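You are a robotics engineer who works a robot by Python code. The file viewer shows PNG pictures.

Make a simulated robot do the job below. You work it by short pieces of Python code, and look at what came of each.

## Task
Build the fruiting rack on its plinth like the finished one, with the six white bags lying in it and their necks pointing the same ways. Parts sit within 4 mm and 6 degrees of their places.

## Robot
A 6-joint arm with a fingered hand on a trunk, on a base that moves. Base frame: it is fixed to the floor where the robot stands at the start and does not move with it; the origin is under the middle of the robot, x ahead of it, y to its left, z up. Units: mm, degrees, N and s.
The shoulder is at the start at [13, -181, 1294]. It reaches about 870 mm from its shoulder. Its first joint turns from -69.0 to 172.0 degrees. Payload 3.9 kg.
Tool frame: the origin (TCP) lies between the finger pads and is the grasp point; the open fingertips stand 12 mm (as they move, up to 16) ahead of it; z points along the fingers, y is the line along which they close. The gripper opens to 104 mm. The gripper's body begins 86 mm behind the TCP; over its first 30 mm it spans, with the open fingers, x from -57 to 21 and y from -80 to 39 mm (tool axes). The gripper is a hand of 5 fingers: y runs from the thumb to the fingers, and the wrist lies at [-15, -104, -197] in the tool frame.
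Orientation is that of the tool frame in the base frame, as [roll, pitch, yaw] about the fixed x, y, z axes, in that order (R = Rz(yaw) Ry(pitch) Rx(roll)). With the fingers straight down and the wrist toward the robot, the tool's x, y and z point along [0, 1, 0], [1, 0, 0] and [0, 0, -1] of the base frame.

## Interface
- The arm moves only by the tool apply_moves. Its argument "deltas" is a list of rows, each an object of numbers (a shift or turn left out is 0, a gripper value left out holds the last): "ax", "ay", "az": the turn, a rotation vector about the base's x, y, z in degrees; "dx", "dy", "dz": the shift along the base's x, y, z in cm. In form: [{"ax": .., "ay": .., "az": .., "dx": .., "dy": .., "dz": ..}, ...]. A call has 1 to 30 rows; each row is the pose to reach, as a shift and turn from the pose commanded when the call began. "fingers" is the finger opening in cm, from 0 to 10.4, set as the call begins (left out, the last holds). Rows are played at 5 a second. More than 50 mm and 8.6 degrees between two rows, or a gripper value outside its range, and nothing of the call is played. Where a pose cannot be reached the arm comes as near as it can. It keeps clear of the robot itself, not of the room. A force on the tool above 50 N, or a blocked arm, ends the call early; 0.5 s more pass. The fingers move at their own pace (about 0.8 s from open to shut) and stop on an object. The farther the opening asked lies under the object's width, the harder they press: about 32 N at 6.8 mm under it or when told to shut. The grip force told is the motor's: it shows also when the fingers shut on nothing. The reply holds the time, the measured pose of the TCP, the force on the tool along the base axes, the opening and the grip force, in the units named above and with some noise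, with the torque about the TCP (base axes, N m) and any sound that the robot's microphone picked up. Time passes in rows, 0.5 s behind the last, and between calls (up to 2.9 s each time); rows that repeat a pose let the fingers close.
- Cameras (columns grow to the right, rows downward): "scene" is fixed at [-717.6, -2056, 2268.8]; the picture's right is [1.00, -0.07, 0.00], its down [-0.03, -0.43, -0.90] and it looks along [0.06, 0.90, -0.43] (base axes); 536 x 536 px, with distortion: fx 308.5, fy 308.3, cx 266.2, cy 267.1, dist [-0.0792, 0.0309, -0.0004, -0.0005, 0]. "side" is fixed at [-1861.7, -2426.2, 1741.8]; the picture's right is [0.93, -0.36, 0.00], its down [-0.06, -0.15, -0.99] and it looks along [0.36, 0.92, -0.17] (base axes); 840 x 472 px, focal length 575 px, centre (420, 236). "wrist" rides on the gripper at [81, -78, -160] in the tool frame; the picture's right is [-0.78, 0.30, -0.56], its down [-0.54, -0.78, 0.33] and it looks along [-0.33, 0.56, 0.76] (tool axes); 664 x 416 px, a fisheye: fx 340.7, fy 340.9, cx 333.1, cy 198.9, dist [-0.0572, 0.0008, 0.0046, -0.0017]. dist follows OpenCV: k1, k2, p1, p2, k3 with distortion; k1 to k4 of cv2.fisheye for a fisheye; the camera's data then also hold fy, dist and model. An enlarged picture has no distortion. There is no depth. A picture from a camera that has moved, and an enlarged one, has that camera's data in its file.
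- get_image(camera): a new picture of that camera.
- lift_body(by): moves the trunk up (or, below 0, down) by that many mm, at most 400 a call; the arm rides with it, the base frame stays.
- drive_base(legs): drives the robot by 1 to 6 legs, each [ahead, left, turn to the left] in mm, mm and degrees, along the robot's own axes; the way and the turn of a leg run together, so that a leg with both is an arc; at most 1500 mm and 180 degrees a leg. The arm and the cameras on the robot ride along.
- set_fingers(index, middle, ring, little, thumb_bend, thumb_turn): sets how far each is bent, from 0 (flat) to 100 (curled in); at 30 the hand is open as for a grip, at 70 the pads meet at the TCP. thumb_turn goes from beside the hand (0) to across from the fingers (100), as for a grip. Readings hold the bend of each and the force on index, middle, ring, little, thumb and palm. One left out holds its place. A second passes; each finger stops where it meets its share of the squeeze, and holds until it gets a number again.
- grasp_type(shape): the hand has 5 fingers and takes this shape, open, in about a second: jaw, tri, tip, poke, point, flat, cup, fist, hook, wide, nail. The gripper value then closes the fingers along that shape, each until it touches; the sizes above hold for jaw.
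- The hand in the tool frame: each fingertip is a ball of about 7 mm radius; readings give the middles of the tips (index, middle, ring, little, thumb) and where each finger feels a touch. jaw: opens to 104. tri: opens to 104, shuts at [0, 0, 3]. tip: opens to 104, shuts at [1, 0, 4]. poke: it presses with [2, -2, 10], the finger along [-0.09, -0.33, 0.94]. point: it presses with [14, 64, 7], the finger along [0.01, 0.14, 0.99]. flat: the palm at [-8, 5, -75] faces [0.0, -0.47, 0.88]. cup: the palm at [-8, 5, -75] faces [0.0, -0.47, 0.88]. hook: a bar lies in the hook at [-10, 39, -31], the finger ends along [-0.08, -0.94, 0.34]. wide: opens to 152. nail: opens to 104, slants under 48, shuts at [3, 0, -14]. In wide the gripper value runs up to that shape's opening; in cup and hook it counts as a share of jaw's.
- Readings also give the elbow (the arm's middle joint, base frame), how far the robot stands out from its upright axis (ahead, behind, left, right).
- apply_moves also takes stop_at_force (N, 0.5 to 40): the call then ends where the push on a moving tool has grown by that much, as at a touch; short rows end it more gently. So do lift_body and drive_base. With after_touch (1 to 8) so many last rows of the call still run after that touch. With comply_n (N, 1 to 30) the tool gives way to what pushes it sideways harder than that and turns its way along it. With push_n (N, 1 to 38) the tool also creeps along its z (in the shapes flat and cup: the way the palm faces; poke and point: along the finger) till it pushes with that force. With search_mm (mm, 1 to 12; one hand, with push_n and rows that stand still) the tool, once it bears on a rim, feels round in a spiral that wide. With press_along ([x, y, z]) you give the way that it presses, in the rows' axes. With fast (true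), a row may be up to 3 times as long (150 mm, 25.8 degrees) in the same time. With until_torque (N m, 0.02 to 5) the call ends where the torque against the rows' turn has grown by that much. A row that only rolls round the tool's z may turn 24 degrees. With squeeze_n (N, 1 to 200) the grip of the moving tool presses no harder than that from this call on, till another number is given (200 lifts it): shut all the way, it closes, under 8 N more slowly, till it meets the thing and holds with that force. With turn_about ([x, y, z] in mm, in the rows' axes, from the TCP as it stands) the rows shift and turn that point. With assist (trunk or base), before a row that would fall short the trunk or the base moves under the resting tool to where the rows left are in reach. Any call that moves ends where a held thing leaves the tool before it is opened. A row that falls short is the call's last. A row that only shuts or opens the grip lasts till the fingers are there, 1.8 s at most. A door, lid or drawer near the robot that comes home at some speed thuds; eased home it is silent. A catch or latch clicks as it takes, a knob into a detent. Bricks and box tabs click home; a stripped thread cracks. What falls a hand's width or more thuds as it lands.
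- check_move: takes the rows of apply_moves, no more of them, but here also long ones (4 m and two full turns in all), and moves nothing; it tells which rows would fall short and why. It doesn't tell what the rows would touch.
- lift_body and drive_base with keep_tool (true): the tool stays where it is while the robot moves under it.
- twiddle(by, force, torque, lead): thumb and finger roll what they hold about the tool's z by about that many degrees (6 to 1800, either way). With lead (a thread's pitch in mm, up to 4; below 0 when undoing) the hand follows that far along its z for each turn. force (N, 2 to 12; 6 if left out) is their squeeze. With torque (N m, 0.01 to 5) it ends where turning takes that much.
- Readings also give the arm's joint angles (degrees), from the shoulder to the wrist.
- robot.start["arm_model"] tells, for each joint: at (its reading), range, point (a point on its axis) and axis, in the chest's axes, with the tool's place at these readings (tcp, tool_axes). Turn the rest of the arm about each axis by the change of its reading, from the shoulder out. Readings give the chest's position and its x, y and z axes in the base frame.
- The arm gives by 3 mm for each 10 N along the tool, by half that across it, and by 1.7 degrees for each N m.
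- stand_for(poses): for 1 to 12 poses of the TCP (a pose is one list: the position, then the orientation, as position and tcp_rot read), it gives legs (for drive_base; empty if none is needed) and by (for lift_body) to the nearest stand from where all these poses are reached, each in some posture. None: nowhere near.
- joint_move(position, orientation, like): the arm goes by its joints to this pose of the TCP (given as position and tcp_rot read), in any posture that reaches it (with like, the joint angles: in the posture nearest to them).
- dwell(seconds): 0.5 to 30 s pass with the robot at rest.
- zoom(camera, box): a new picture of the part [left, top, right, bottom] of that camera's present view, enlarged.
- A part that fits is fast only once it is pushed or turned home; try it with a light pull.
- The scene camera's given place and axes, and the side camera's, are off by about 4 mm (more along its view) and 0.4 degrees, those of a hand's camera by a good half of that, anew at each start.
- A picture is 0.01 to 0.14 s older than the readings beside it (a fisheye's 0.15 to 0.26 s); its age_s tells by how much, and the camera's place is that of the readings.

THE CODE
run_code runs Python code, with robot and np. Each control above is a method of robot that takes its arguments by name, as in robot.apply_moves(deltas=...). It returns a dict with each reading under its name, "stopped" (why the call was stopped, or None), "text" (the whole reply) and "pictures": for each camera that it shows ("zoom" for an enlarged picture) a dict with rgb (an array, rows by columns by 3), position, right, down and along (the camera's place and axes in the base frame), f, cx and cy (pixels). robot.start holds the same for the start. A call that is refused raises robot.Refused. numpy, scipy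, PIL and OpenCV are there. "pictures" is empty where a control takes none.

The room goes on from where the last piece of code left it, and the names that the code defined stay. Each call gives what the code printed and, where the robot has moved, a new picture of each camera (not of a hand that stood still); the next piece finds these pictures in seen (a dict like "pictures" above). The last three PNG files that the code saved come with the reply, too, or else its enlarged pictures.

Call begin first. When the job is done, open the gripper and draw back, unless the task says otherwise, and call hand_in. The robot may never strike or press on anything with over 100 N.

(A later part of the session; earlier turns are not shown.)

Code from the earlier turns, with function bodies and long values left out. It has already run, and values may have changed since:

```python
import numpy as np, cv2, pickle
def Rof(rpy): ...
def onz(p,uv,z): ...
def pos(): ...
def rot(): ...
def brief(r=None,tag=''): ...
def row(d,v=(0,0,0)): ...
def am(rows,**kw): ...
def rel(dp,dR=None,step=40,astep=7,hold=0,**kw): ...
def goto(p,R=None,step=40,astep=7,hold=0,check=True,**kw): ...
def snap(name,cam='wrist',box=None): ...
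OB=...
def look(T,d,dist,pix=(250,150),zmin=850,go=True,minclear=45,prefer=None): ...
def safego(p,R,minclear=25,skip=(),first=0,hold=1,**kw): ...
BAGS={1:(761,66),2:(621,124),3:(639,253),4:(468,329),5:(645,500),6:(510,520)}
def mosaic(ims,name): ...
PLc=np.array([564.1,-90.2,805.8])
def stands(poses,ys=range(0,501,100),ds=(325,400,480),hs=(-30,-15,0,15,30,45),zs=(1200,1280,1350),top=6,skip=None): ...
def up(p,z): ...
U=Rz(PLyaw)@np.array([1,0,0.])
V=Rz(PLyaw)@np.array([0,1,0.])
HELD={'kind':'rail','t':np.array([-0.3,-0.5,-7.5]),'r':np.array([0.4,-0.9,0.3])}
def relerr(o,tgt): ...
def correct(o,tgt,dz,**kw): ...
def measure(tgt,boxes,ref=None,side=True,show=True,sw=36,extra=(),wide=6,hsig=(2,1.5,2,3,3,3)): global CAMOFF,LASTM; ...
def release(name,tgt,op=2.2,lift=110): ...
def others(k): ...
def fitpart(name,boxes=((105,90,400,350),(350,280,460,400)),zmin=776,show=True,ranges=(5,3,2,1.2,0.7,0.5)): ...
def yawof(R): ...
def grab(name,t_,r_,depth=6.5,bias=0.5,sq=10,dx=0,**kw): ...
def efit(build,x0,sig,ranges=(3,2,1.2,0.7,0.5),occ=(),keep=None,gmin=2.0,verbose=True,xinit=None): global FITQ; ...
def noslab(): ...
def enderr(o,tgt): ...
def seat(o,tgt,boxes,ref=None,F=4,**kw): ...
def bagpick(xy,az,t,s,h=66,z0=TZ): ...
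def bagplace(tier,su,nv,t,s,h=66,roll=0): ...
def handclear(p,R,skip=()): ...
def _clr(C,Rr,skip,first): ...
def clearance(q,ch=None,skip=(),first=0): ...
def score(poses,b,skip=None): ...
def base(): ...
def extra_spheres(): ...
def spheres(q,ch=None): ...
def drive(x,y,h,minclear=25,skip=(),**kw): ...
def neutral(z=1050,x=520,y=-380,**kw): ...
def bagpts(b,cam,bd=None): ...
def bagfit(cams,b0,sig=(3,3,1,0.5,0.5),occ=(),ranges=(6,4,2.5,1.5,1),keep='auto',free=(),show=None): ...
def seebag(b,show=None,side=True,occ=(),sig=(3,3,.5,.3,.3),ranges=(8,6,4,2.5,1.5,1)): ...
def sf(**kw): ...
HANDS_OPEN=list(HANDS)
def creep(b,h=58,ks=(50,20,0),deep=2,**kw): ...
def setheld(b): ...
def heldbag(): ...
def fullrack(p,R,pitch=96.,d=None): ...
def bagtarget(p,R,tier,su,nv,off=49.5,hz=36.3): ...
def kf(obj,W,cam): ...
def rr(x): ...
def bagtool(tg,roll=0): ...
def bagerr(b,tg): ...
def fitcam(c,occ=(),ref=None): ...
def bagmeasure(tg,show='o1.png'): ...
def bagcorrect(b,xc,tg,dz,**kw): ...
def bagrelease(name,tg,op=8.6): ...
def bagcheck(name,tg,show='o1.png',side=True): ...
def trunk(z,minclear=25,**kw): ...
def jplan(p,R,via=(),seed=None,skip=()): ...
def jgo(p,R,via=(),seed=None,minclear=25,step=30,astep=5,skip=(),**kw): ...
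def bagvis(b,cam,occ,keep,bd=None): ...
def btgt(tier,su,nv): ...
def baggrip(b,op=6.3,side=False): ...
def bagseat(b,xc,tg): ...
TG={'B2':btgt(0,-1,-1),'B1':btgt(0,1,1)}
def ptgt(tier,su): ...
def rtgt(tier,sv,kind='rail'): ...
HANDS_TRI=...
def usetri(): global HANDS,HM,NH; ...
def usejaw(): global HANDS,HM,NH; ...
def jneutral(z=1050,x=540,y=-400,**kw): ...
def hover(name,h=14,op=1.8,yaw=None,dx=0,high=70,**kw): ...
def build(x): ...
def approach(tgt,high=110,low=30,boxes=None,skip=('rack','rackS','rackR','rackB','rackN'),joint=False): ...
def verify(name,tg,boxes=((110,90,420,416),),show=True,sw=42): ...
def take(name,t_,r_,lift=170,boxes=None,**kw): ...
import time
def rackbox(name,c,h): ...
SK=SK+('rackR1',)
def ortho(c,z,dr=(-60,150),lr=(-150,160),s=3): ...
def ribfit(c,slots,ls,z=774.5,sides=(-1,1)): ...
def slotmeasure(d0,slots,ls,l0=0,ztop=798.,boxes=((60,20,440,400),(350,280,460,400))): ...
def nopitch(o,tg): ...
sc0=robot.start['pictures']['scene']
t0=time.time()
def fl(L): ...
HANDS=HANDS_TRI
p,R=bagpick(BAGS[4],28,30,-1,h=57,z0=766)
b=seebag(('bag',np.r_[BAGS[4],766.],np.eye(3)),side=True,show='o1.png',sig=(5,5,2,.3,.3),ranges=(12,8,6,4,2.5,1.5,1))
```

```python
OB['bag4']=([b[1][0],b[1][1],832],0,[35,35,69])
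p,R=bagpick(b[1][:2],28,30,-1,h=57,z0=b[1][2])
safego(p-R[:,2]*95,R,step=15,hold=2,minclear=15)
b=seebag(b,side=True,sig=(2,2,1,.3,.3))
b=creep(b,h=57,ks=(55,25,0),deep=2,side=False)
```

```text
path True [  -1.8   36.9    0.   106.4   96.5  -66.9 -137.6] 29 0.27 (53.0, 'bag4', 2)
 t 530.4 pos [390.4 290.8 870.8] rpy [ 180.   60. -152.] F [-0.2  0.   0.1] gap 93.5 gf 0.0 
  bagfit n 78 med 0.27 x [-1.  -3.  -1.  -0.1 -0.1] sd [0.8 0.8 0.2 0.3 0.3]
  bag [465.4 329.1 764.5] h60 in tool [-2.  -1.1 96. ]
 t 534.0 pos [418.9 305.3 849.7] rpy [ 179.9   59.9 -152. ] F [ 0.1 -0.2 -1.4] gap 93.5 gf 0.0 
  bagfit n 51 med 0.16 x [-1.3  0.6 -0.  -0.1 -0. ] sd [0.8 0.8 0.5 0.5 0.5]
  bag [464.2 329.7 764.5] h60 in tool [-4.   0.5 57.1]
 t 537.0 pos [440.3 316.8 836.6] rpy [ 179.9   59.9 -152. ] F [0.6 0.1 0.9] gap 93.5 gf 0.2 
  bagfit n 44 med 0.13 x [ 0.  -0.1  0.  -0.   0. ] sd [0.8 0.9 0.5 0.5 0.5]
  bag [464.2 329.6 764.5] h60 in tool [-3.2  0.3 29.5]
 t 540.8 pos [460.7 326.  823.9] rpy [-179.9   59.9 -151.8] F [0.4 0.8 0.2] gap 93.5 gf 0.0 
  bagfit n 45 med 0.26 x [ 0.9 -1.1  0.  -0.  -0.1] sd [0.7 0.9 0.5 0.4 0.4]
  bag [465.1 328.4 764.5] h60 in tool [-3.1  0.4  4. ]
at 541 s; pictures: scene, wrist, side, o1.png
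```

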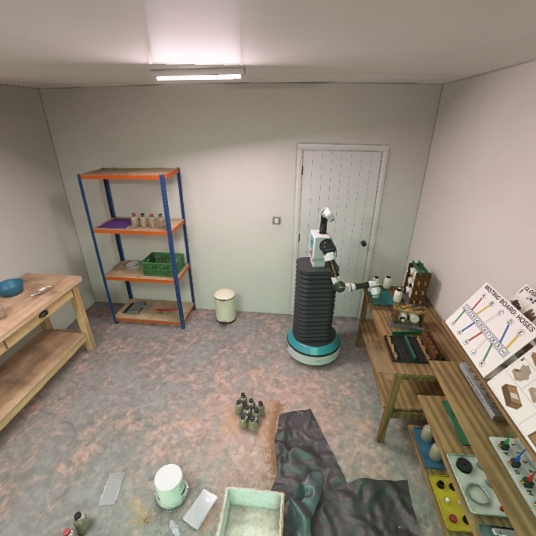

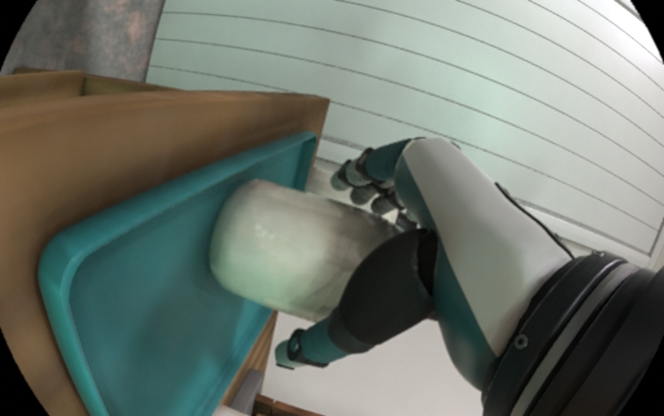

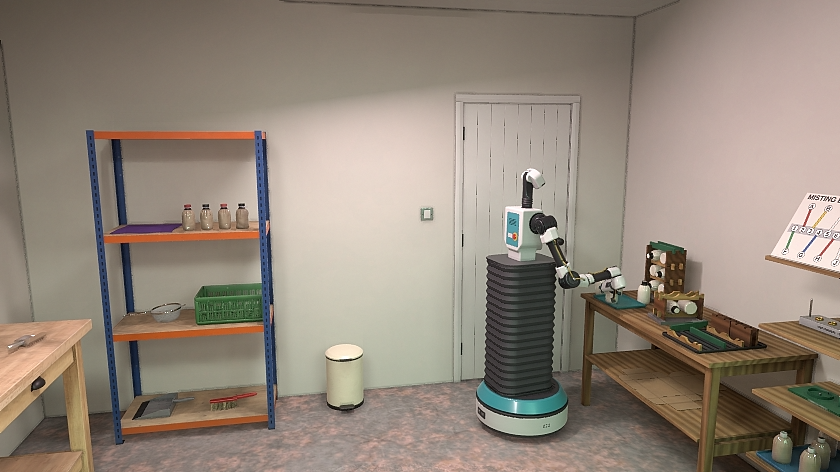

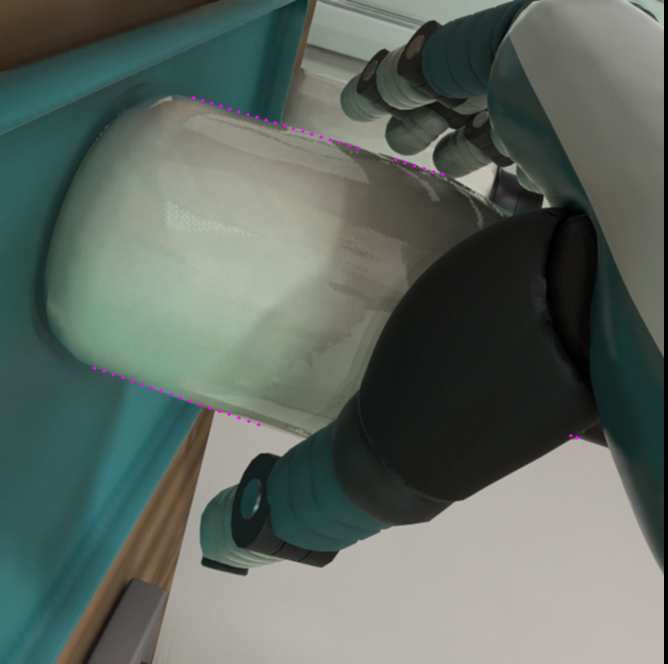

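```python
b=('bag',np.r_[b[1][:2],765.0],b[2])
b=baggrip(b,op=6.0,side=False)
print(HELD)
```

```text
t 545.9 pos [460.8 326.  823.8] rpy [-179.9   59.9 -151.8] F [-0.1  0.1  0.2] gap 66.5 gf 15.1 
   > touch: [[5.0, 35.8, 4.2], [-11.0, 36.0, 3.3], [-25.6, 36.0, -1.2], -, [0.3, -34.7, 2.5]]
[8.0, 5.3, 1.3, 0.1, 15.1, 0.0] [[6.0, 41.4, 4.4], [-11.1, 41.4, 4.3], [-26.7, 41.1, 0.7], [-43.3, 36.4, -12.0], [0.2, -40.2, 3.5]]
  bagfit n 43 med 0.20 x [-0.2 -0.1 -0.   0.3 -0.1] sd [0.8 1.  1.  1.3 1.1]
  bag [465.  328.6 765. ] h60 in tool [-3.4  0.5  3.4]
  held bottom [48.4  0.4 33.8] axis [-0.9  0.  -0.5] h at TCP 58.8
 t 547.8 pos [461.6 327.5 843.3] rpy [ 179.9   59.8 -152. ] F [ 0.6  0.1 -2.8] gap 65.1 gf 15.3 
   > touch: [[6.4, 35.7, 3.9], [-11.0, 36.2, 3.5], [-25.8, 35.1, -0.9], -, [0.7, -34.8, 3.2]]
[0.24, -0.11, -2.41] [0.04, 0.0, -0.01] [8.2, 4.8, 1.7, 0.0, 14.7, 0.0]
  bagfit n 38 med 0.14 x [-0.3 -0.4 -0.   0.5 -0. ] sd [0.9 1.1 1.5 1.6 1.4]
  bag [465.3 330.3 784.5] h60 in tool [-3.2  0.3  3.1]
  held bottom [48.5  0.7 33.6] axis [-0.9 -0.  -0.5] h at TCP 58.8
{'kind': 'bag', 't': array([-0.4, -1.1, -7.2]), 'r': array([0.9, 1.3, 0.6]), 'b0': array([48.5,  0.7, 33.6]), 'a': array([-0.9, -0. , -0.5]), 'Rb': array([[-0.4, -0.2, -0.9],
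       [-0.5,  0.9, -0. ],
       [ 0.8,  0.4, -0.5]])}
at 548 s; pictures: scene, wrist, side, o1.png
```

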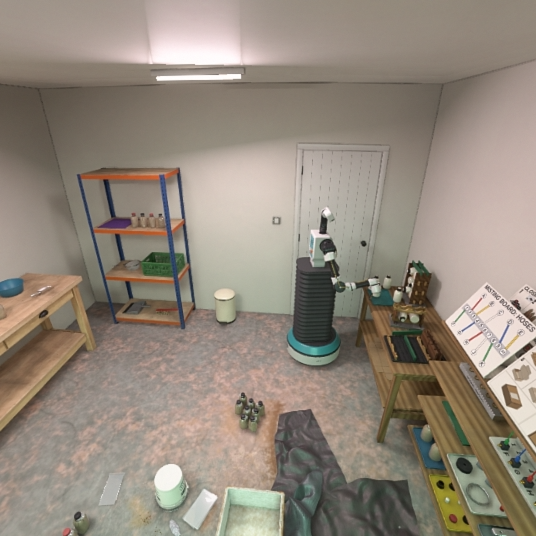

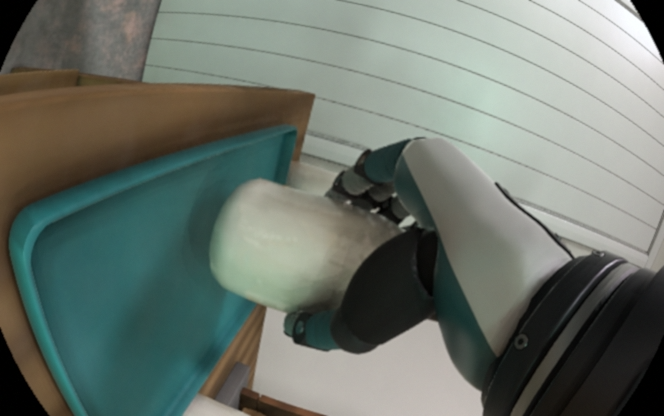

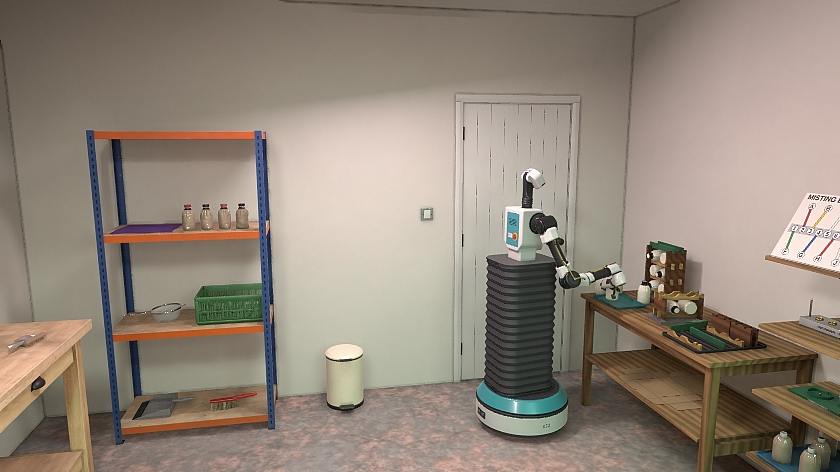

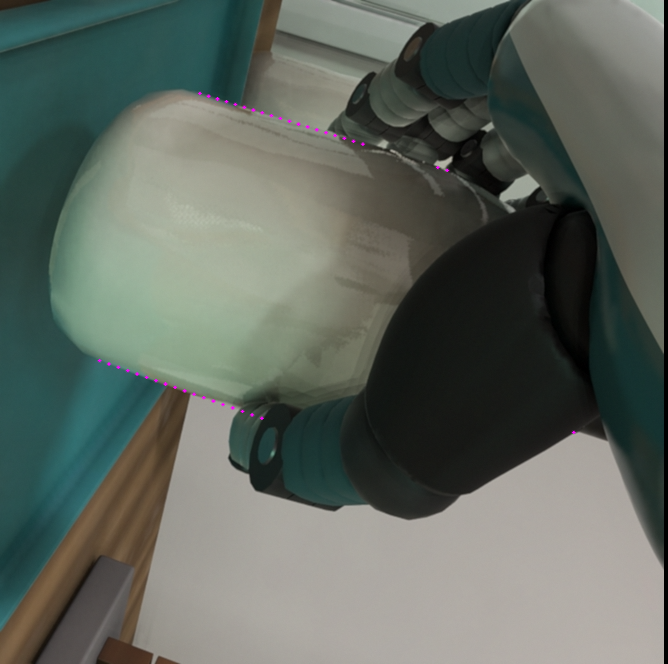

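```python
ref0=snap('ref0',box=(180,140,400,360))
OB.pop('bag4')
safego(up(pos(),170),rot(),step=20,minclear=5,skip=('teal','table'))
trunk(1350)
tg=btgt(1,1,-1); p,R=bagtool(tg)
print(fl(stands([(up(p,130),R),(p,R)],ys=(200,250,300,350),ds=(330,380),hs=(0,),zs=(1350,),skip=SK,top=4)))
bb=base(); pl=np.r_[bb[:2],0]+(up(p,160)-[40,280,0])
Q,cl=jplan(pl,R)
```

```text
path True [  17.5   32.     0.   112.5   88.4  -78.2 -114. ] 31 0.36 (106.0, 'bag3', 0)
 t 550.1 pos [ 461.7  328.3 1013.8] rpy [ 179.9   59.7 -152. ] F [-1.3 -0.1 -3.4] gap 65.7 gf 14.9 
   > touch: [[5.8, 35.7, 4.0], [-10.7, 36.0, 4.5], [-26.7, 35.2, -0.3], -, [-1.1, -34.0, 2.5]]
 t 551.6 pos [ 459.9  327.2 1089.9] rpy [ 179.9   59.8 -152. ] F [-0.3 -0.4 -1.6] gap 65.7 gf 15.0 
   > touch: [[5.6, 36.5, 3.8], [-10.7, 35.5, 4.0], [-26.5, 35.5, -1.3], -, [0.5, -35.2, 2.5]]
chest [-80.1, 493.7, 1350.4] [-454.0, 4.0]
[(37, 39, 250, 0, 1350), (32, 47, 300, 0, 1350), (32, 30, 200, 0, 1350), (32, -12, 250, 0, 1350)]
jplan [ 26.   42.5   0.   94.2  52.6 -73.1  34.3] clear (133.0, 'model', 5) sv [0.4 0.4 0.4 0.3 0.3 0.3 0.3 0.3 0.3 0.3]
at 552 s; pictures: scene, wrist, side, 778_zoom.png
```

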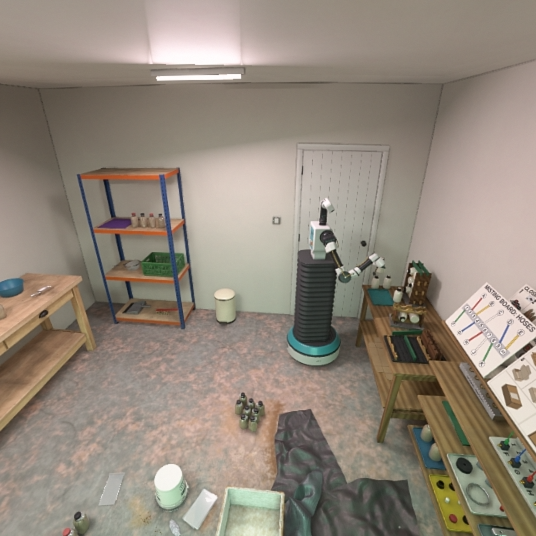

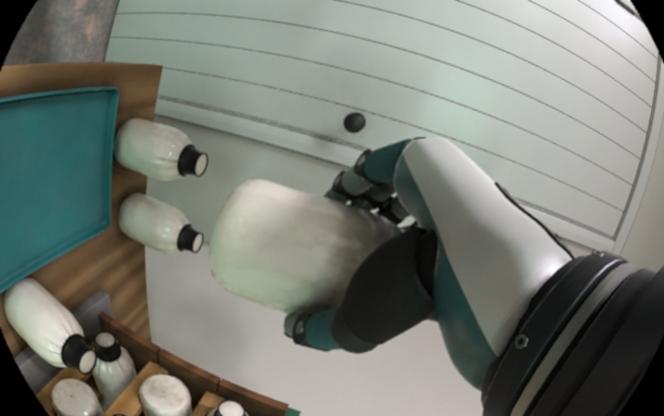

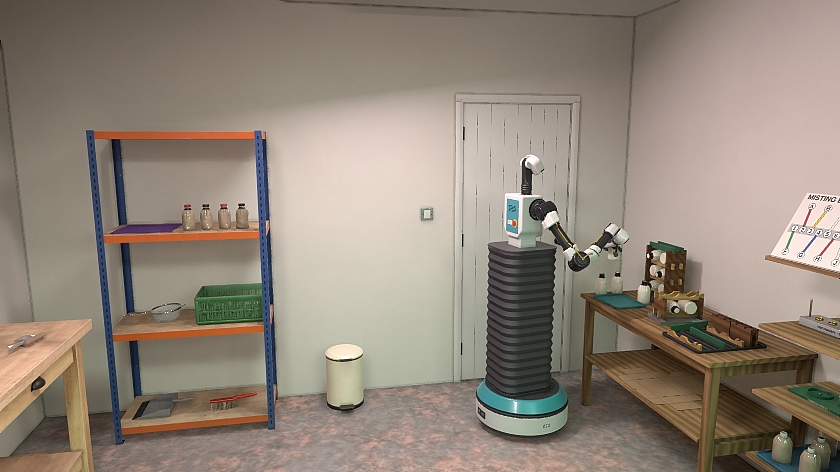

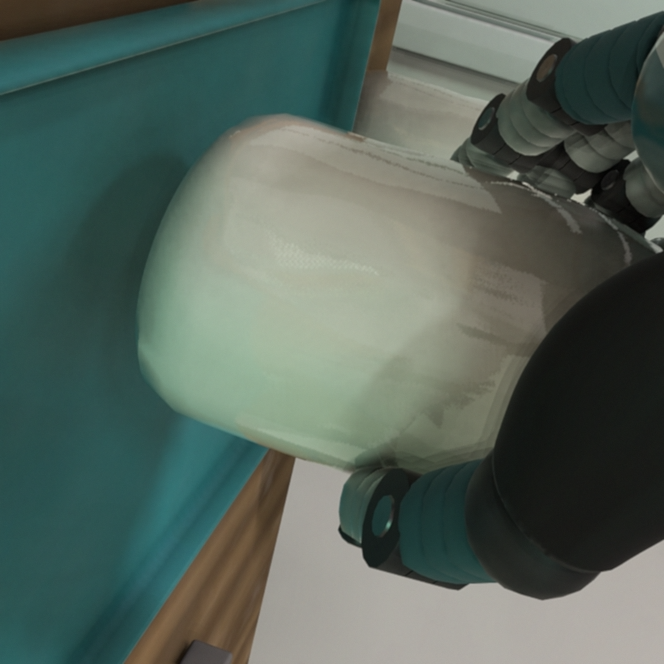

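```python
jgo(pl,R)
drive(40,265,0)
p,R=bagtool(tg)
safego(up(p,120),R,step=20)
safego(up(p,50),R,minclear=5,step=15,hold=2)
b,xc=bagmeasure(tg)
ref1=snap('ref1',box=(180,140,400,360)); mosaic([ref0['rgb'],ref1['rgb']],'o2.png')
```

```text
jplan [ 26.   42.5   0.   94.2  52.6 -73.1  34.3] clear (133.0, 'model', 5) sv [0.4 0.4 0.4 0.3 0.3 0.3 0.3 0.3 0.3 0.3]
 t 558.4 pos [ 489.   162.9 1076.4] rpy [168.1  -9.9 114.3] F [ 0.  -1.1 -2.7] gap 66.5 gf 15.2 
   > touch: [[5.8, 36.3, 4.9], [-10.6, 36.7, 3.6], [-25.5, 35.0, -1.4], -, [-0.6, -34.9, 2.7]]
[ 23.1  39.    0.  100.6  62.  -75.2  -9.2]
 t 561.2 pos [ 512.3   96.8 1103.1] rpy [179.8 -30.6  70.3] F [ 0.2  0.1 -3. ] gap 66.6 gf 14.7 
   > touch: [[6.4, 36.6, 4.2], [-11.9, 35.8, 4.3], [-26.3, 35.2, -1.1], -, [-1.4, -35.5, 3.4]]
[ 25.6  42.7   0.   95.4  52.1 -73.4  35.2]
drive ((134.0, 'model', 30), 'turn first')
 t 563.7 pos [ 603.5 -132.9 1103.8] rpy [179.8 -30.6  70.3] F [ 0.2  0.2 -3.5] gap 66.5 gf 14.8 
   > touch: [[6.4, 35.6, 4.5], [-11.0, 36.1, 3.8], [-26.0, 35.1, -1.3], -, [0.0, -35.4, 2.7]]
base [41.8, 274.2, -0.1]
path True [ 22.7  38.9   0.   93.8  49.2 -69.8  33. ] 44 0.33 (100.0, 'rackR1', 30)
 t 564.8 pos [ 605.  -113.7 1062.7] rpy [179.9 -30.4  70.2] F [ 0.2 -0.1 -3. ] gap 66.5 gf 15.3 
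   > touch: [[5.1, 35.6, 4.2], [-10.7, 35.3, 3.7], [-26.3, 35.2, -0.3], -, [0.3, -34.9, 2.4]]
path True [ 19.8  34.8   0.   86.5  47.8 -62.1  26.5] 49 0.35 (30.0, 'rackR1', 30)
 t 566.5 pos [ 605.2 -116.3  994.7] rpy [179.9 -30.7  70.7] F [-0.1 -0.6 -2.8] gap 64.4 gf 15.4 
   > touch: [[6.2, 35.5, 3.7], [-11.7, 36.2, 3.6], [-25.8, 35.1, -1.1], -, [-0.5, -35.3, 2.5]]
  fit n 363 med|e| 0.15 inl 0.82
  camoff [-1.  -2.3 -1.   0.1  0.   0.1]
  bagfit n 155 med 0.21 x [-1.2 -0.9  0.1 -0.8 -1.4] sd [0.2 0.3 0.7 0.4 0.2]
  held bottom [48.6 -1.1 33.2] axis [-0.9  0.  -0.5] h at TCP 58.8
  BAG err (U,V,z): bottom [-2.4 -3.3 50.6] mid [-0.9 -3.3 51.2] top [ 1.8 -3.3 52.2] angle 1.9
at 567 s; pictures: scene, wrist, side, o1.png, o2.png
```

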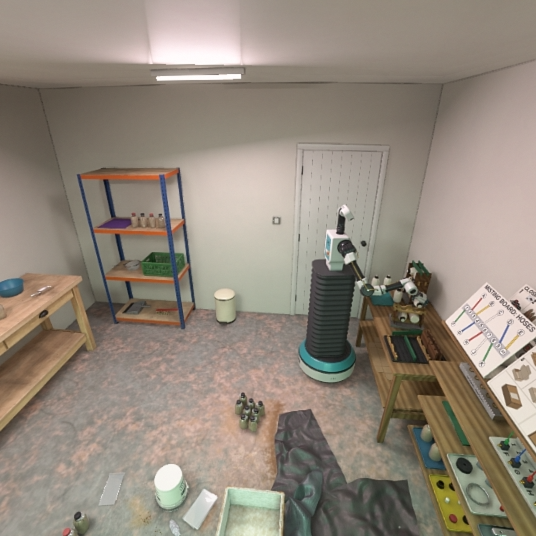

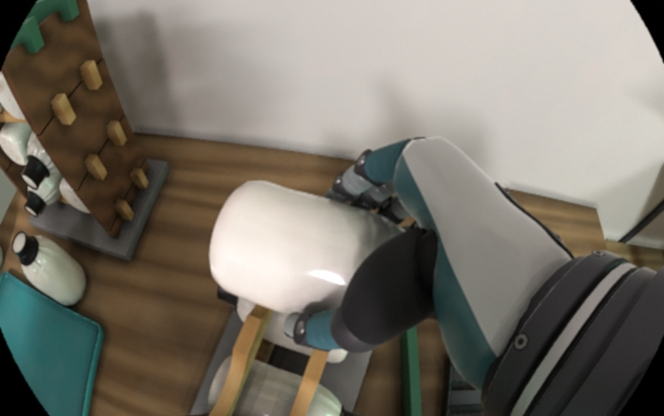

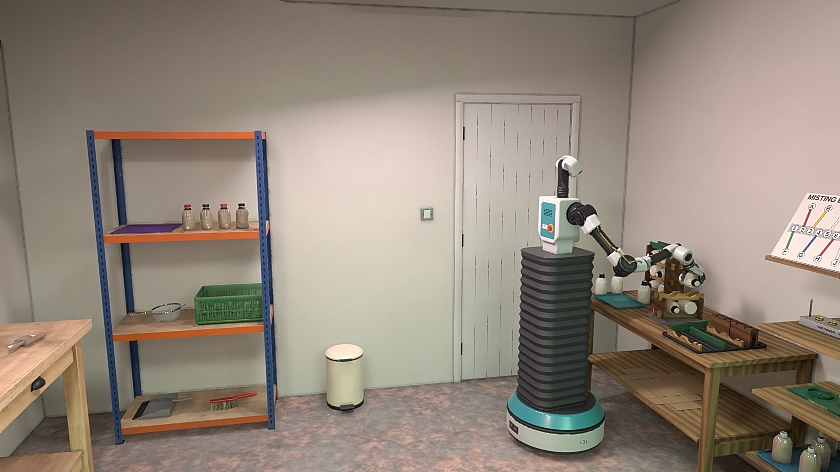

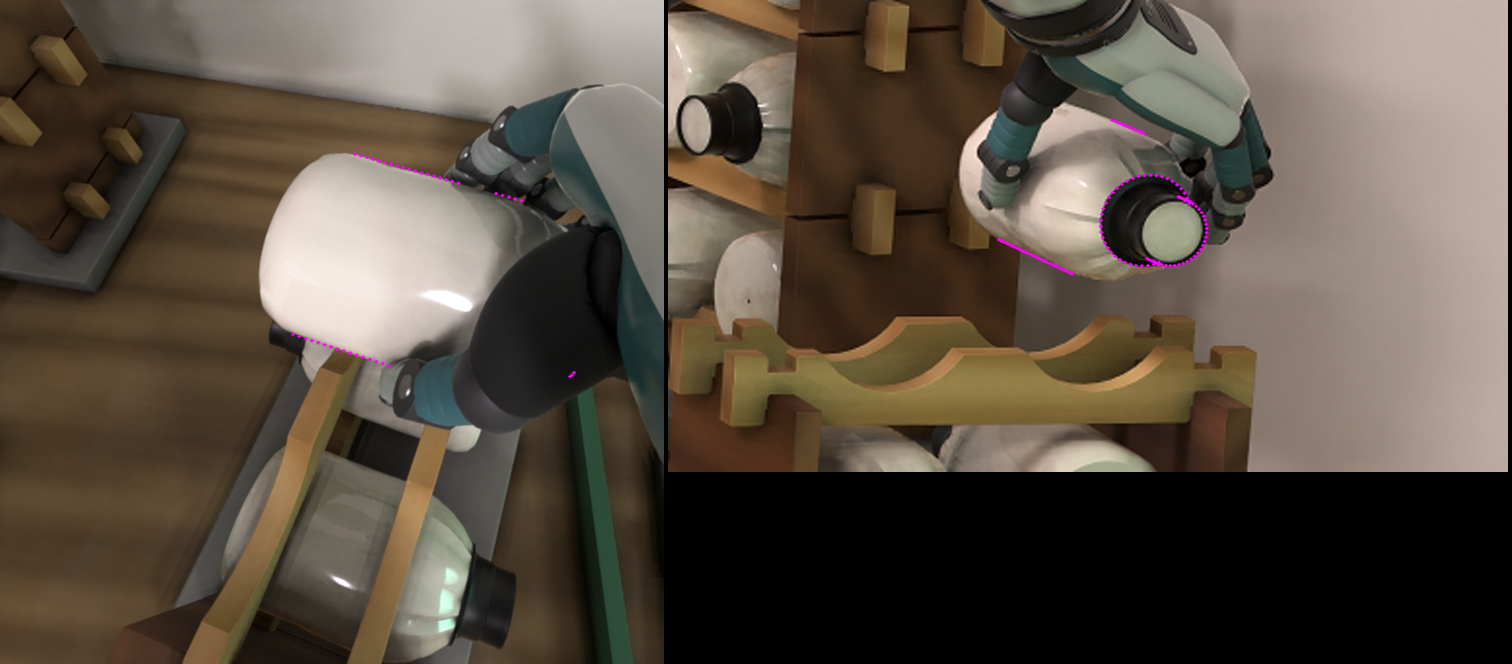

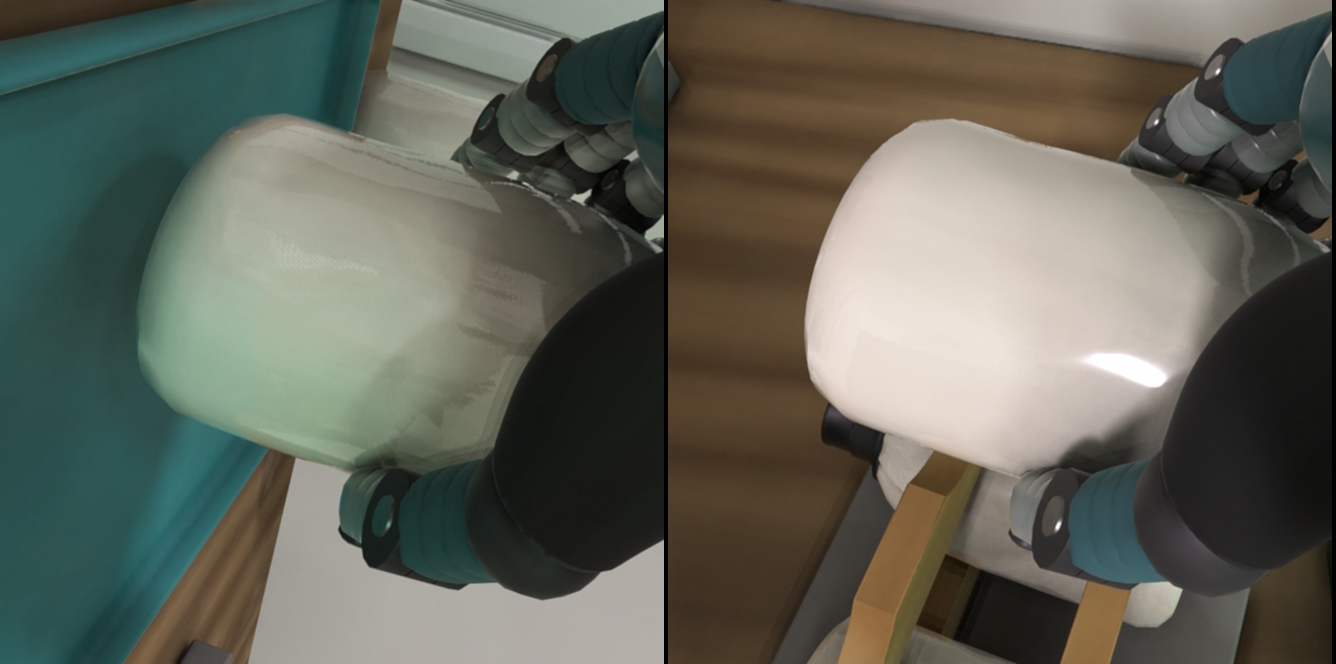

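```python
b,xc=bagseat(b,xc,tg)
```

```text
t 568.5 pos [ 607.1 -113.2  960.9] rpy [-179.9  -31.4   68.8] F [ 1.  -0.5 -1.7] gap 64.4 gf 15.0 
   > touch: [[6.2, 36.1, 4.6], [-12.6, 35.5, 4.4], [-25.5, 34.7, -1.3], -, [-0.6, -36.4, 3.1]]
  fit n 299 med|e| 0.15 inl 0.89
  camoff [-0.2 -1.6 -0.6 -0.2 -0.2 -0.1]
  bagfit n 148 med 0.15 x [ 0.5  0.5  0.1 -0.1  0. ] sd [0.2 0.4 0.7 0.4 0.2]
  held bottom [48.2 -1.  33.6] axis [-0.9  0.  -0.5] h at TCP 58.6
  BAG err (U,V,z): bottom [ 0.9  1.2 17.1] mid [ 0.8  1.2 17.2] top [ 0.7  1.2 17.5] angle 0.2
 t 569.7 pos [ 607.  -116.4  949.3] rpy [-179.9  -31.4   68.8] F [-0.8  0.1 -1.7] gap 64.7 gf 15.1 
   > touch: [[5.6, 36.4, 4.8], [-11.7, 35.8, 3.4], [-27.0, 34.5, -0.3], -, [-0.6, -36.4, 2.1]]
  fit n 273 med|e| 0.14 inl 0.94
  camoff [-1.2  0.3 -0.9 -0.2 -0.2 -0. ]
  bagfit n 158 med 0.17 x [-0.2 -0.6  0.1 -0.5 -0.1] sd [0.2 0.3 0.7 0.4 0.2]
  held bottom [48.4 -2.  33. ] axis [-0.9  0.  -0.5] h at TCP 58.6
  BAG err (U,V,z): bottom [-0.7 -0.5  5.8] mid [-0.3 -0.5  5.8] top [ 0.3 -0.5  5.9] angle 0.4
  BAG err (U,V,z): bottom [-0.7 -0.5  5.8] mid [-0.3 -0.5  5.8] top [ 0.3 -0.5  5.9] angle 0.4
 t 571.7 pos [ 606.  -114.5  942.9] rpy [-179.9  -31.4   68.8] F [-0.9 -0.1 -1.9] gap 65.3 gf 15.6 STOP:stopped in row 7: the force on the tool changed by as much as was asked; the commanded pose now lies on the row's line, as far along as the tool got
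   > touch: [[6.0, 35.8, 4.2], [-11.0, 36.4, 3.1], [-28.2, 36.7, 0.2], -, [0.1, -35.5, 2.6]]
[-0.3, -0.16, -1.37] [8.4, 4.5, 2.6, 0.0, 14.4, 0.1]
  fit n 276 med|e| 0.17 inl 0.88
  camoff [-1.  -1.7 -0.1 -0.3 -0.  -0.1]
  bagfit n 138 med 0.23 x [0.  0.1 0.1 0.2 0.7] sd [0.3 0.4 0.7 0.4 0.3]
  held bottom [48.6 -1.3 32.6] axis [-0.9  0.  -0.5] h at TCP 58.4
  BAG err (U,V,z): bottom [-0.4 -0.9  0.4] mid [-0.5 -0.9  0.1] top [-0.8 -0.9 -0.5] angle 0.4
at 572 s; pictures: scene, wrist, side, o1.png
```

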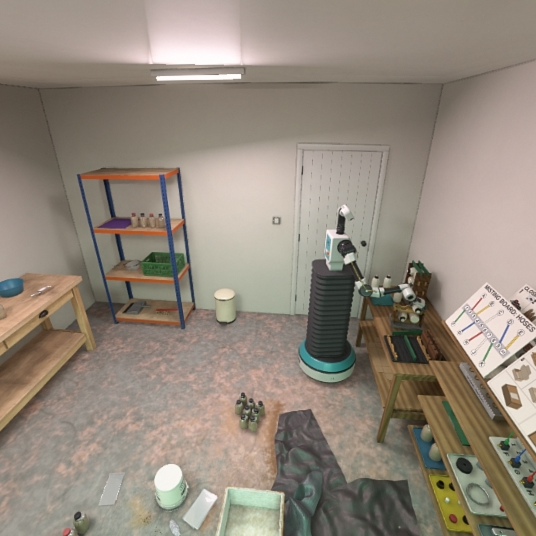

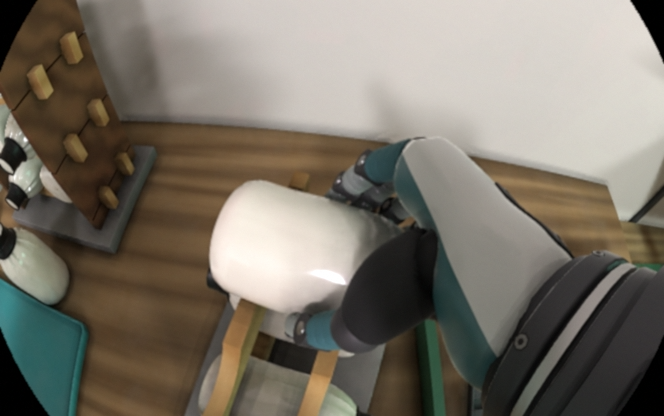

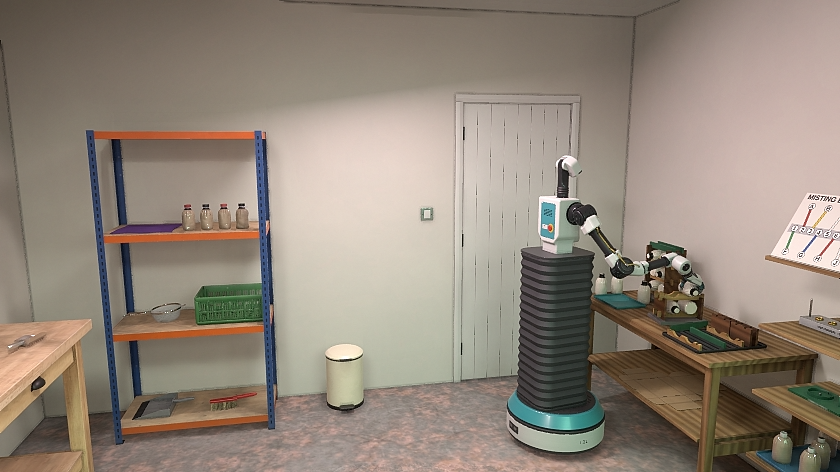

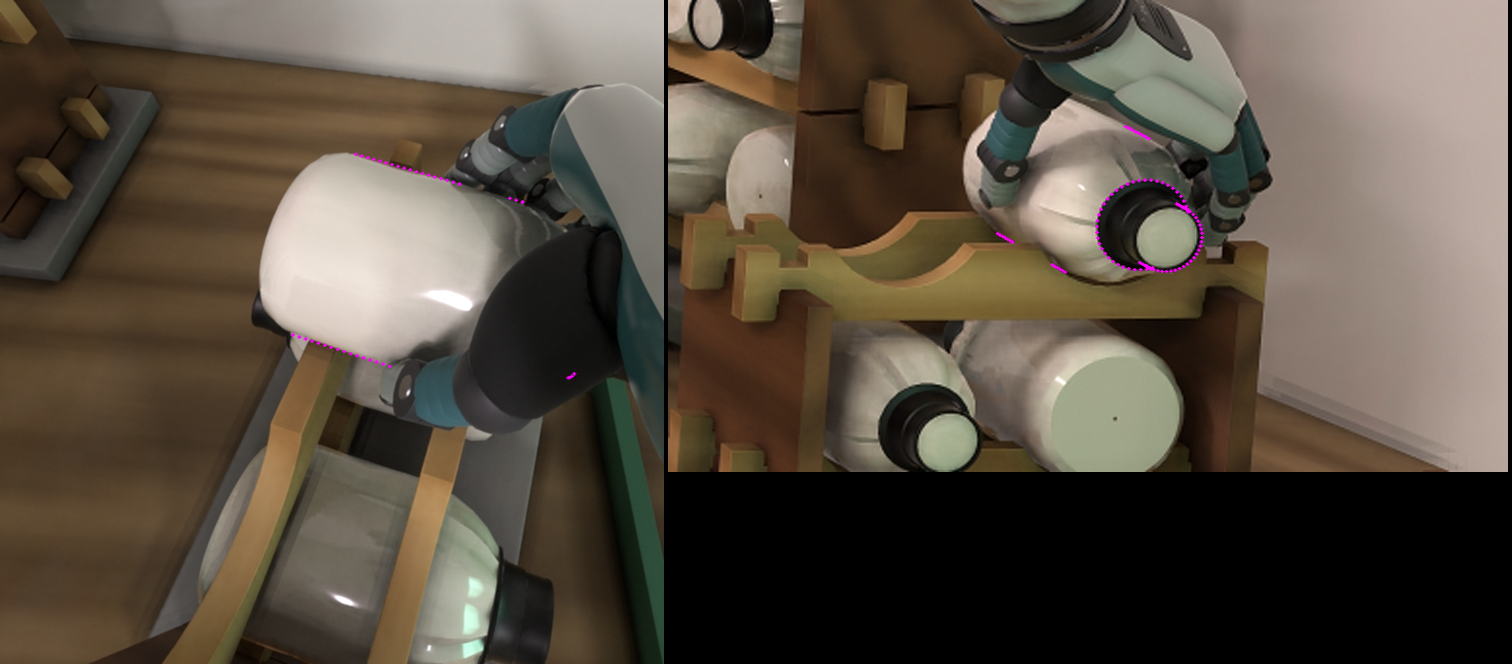

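```python
bagrelease('B4',tg,op=8.6); TG['B4']=tg
rackbox('rackB1f',PLc+48*U+[0,0,38+96],[37,50,37]); rackbox('rackN1f',PLc+48*U-40*V+[0,0,38+96],[22,48,22]); SK=SK+('rackB1f','rackN1f')
look(tg[1]+tg[2][:,2]*75,[0.35*U[0],0.35*U[1],-1],290,pix=(235,215),prefer=rot(),minclear=35)
bagcheck('B4',tg)
```

```text
t 574.0 pos [ 606.2 -114.6  942.8] rpy [-179.9  -31.4   68.8] F [ 0.4  0.7 -0.3] gap 87.9 gf 0.0 
[0.1, 0.0, 0.0, 0.1, 0.0, 0.0] [[6.2, 49.7, 3.1], [-10.9, 50.3, 3.3], [-28.2, 50.9, 1.1], [-42.8, 51.4, -16.2], [-0.6, -51.3, 2.4]]
 t 576.2 pos [ 605.5 -116.1  988.8] rpy [-179.9  -31.4   68.7] F [-0.4 -0.3 -0.4] gap 87.9 gf 0.1 
 t 577.3 pos [ 608.3 -115.  1043.5] rpy [-180.   -31.5   68.8] F [-0.2  0.1 -0.7] gap 87.9 gf 0.0 
look [ 540.8 -171.  1034. ] [-174.7  -11.1   59.6] [ 16.6  40.8   0.   99.7  32.5 -82.1  38.8] 33 0.29 (43.0, 'rackB1f', 3)
 t 578.8 pos [ 539.  -171.3 1035. ] rpy [-174.7  -11.1   59.7] F [ 0.3 -0.3 -0.6] gap 87.9 gf 0.0 
  fit n 577 med|e| 0.20 inl 0.72
  camoff [-1.2 -1.3  0.1 -0.2 -0.3 -0.1]
  bagfit n 234 med 0.25 x [ 0.5  0.2  2.  -1.   0.3] sd [0.2 0.2 0.2 0.2 0.2]
  BAG err (U,V,z): bottom [ 0.9 -2.   0.1] mid [ 0.1 -2.   0.4] top [-1.3 -2.   0.9] angle 1.0
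at 579 s; pictures: scene, wrist, side, o1.png
```

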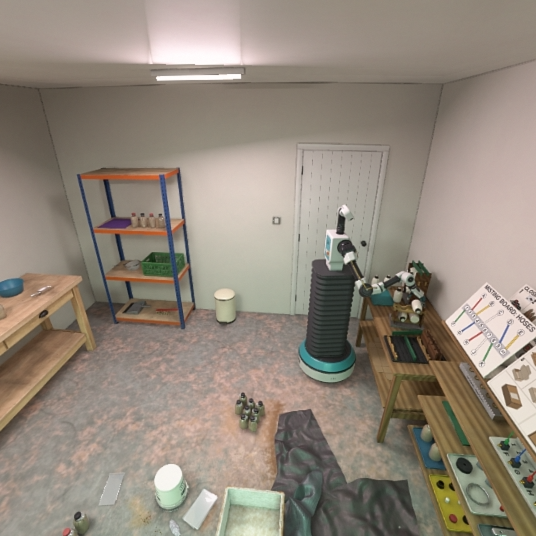

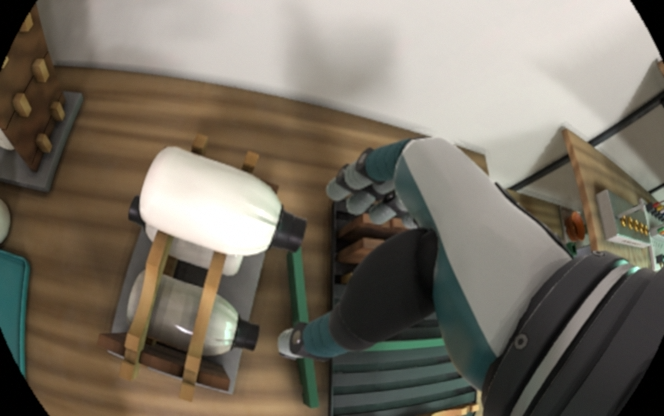

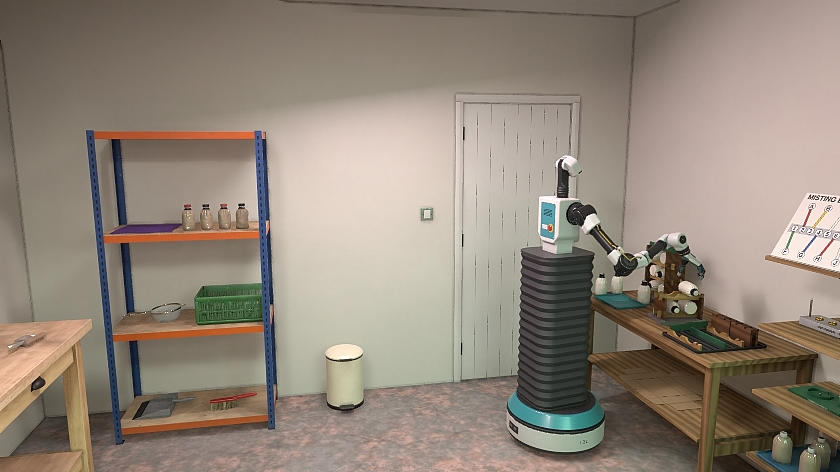

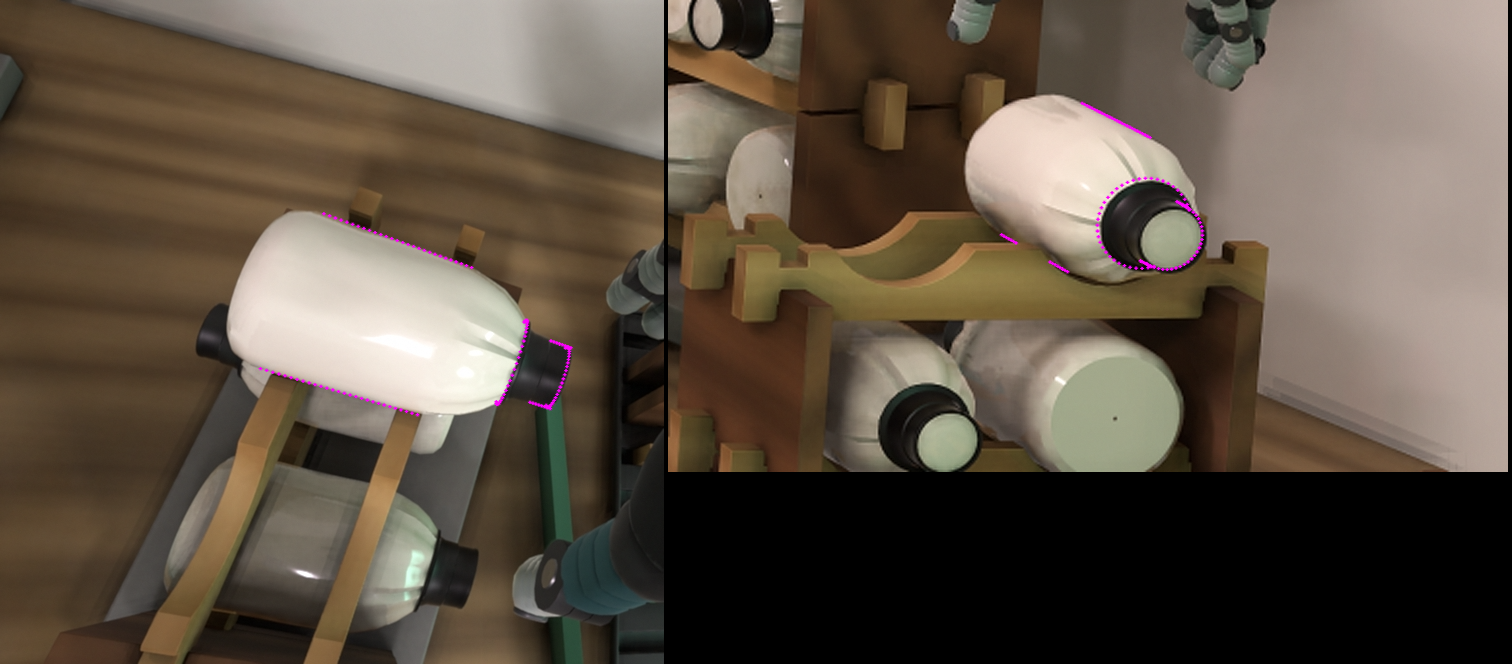

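```python
pg=np.array([606.2,-114.8,943.0]); Rg=Rof([-179.9,-31.4,68.8])
safego(up(pg,100),Rg,minclear=15,step=25)
safego(up(pg,30),Rg,skip=SK,step=15)
r=goto(pg,Rg,step=4,stop_at_force=3); brief(r)
assert not r['stopped']
r=am([row([0,0,0])]*7,fingers=6.0); brief(r)
r=am([row([0,0,1.2]),row([0,0,2]),row(V*1+[0,0,2]),row(V*2+[0,0,2]),row(V*2+[0,0,1]),row(V*2+[0,0,0]),row(V*2+[0,0,-0.3])]); brief(r)
bagrelease('B4',tg,op=8.6)
look(tg[1]+tg[2][:,2]*75,[0.35*U[0],0.35*U[1],-1],290,pix=(235,215),prefer=rot(),minclear=35)
bagcheck('B4',tg)
```

```text
path True [ 21.2  37.3   0.   92.1  47.7 -66.8  33.1] 38 0.31 (43.0, 'rackB1f', 3)
 t 580.3 pos [ 604.6 -115.3 1042.1] rpy [-180.   -31.6   68.9] F [-0.1  0.7  0.7] gap 87.9 gf 0.0 
path True [ 18.9  33.    0.   84.3  46.5 -59.2  26.3] 52 0.34 (153.0, 'panels', 4)
 t 581.7 pos [ 607.  -113.   971.9] rpy [-179.9  -31.6   68.7] F [ 0.7 -0.2  0.4] gap 87.9 gf 0.1 
 t 583.7 pos [ 606.1 -115.6  945.4] rpy [-179.5  -31.2   68.5] F [-0.2 -1.   0.3] gap 87.9 gf 0.1 
 t 586.4 pos [ 605.9 -117.   944.6] rpy [-179.5  -31.2   68.5] F [-0.1  0.4 -0.2] gap 65.9 gf 15.4 
   > touch: [[6.3, 35.2, 3.6], [-10.7, 36.4, 4.0], [-26.7, 36.0, -1.9], -, [2.1, -34.8, 2.6]]
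 t 587.9 pos [ 608.4 -114.6  944.9] rpy [-179.5  -31.2   68.5] F [-0.2  0.8 -0.7] gap 65.9 gf 14.9 
   > touch: [[5.4, 35.7, 3.4], [-10.7, 36.9, 4.3], [-27.1, 36.2, -1.1], -, [-0.3, -34.5, 3.8]]
 t 589.7 pos [ 608.2 -115.   945. ] rpy [-179.5  -31.2   68.5] F [-0.1  0.4  0.3] gap 87.3 gf 0.1 
[0.1, 0.0, 0.0, 0.0, 0.1, 0.1] [[6.2, 49.8, 3.5], [-10.8, 49.9, 4.0], [-28.7, 51.4, 0.3], [-42.7, 51.1, -16.3], [-0.2, -49.9, 2.4]]
 t 592.5 pos [ 608.  -113.7  989.3] rpy [-179.5  -31.2   68.5] F [0.4 0.5 0.1] gap 87.3 gf 0.0 
 t 593.8 pos [ 605.  -112.5 1042.7] rpy [-179.4  -31.    68.4] F [-0.1 -0.1 -0.7] gap 87.3 gf 0.1 
look [ 540.8 -171.  1034. ] [-174.7  -11.1   59.6] [ 16.6  40.8   0.   99.7  32.5 -82.1  38.8] 33 0.29 (41.0, 'rackB1f', 3)
 t 595.2 pos [ 542.1 -172.5 1034.3] rpy [-174.7  -11.3   59.7] F [-0.1  0.6  0.6] gap 87.3 gf 0.0 
  fit n 619 med|e| 0.23 inl 0.66
  camoff [-2.5 -0.9  0.9 -0.3 -0.5  0. ]
  bagfit n 229 med 0.28 x [ 0.5  1.7  0.7 -0.6  0.4] sd [0.2 0.2 0.1 0.2 0.2]
  BAG err (U,V,z): bottom [-1.  -0.7  0.1] mid [-1.5 -0.7  0.4] top [-2.5 -0.7  1. ] angle 0.8
at 595 s; pictures: scene, wrist, side, o1.png
```

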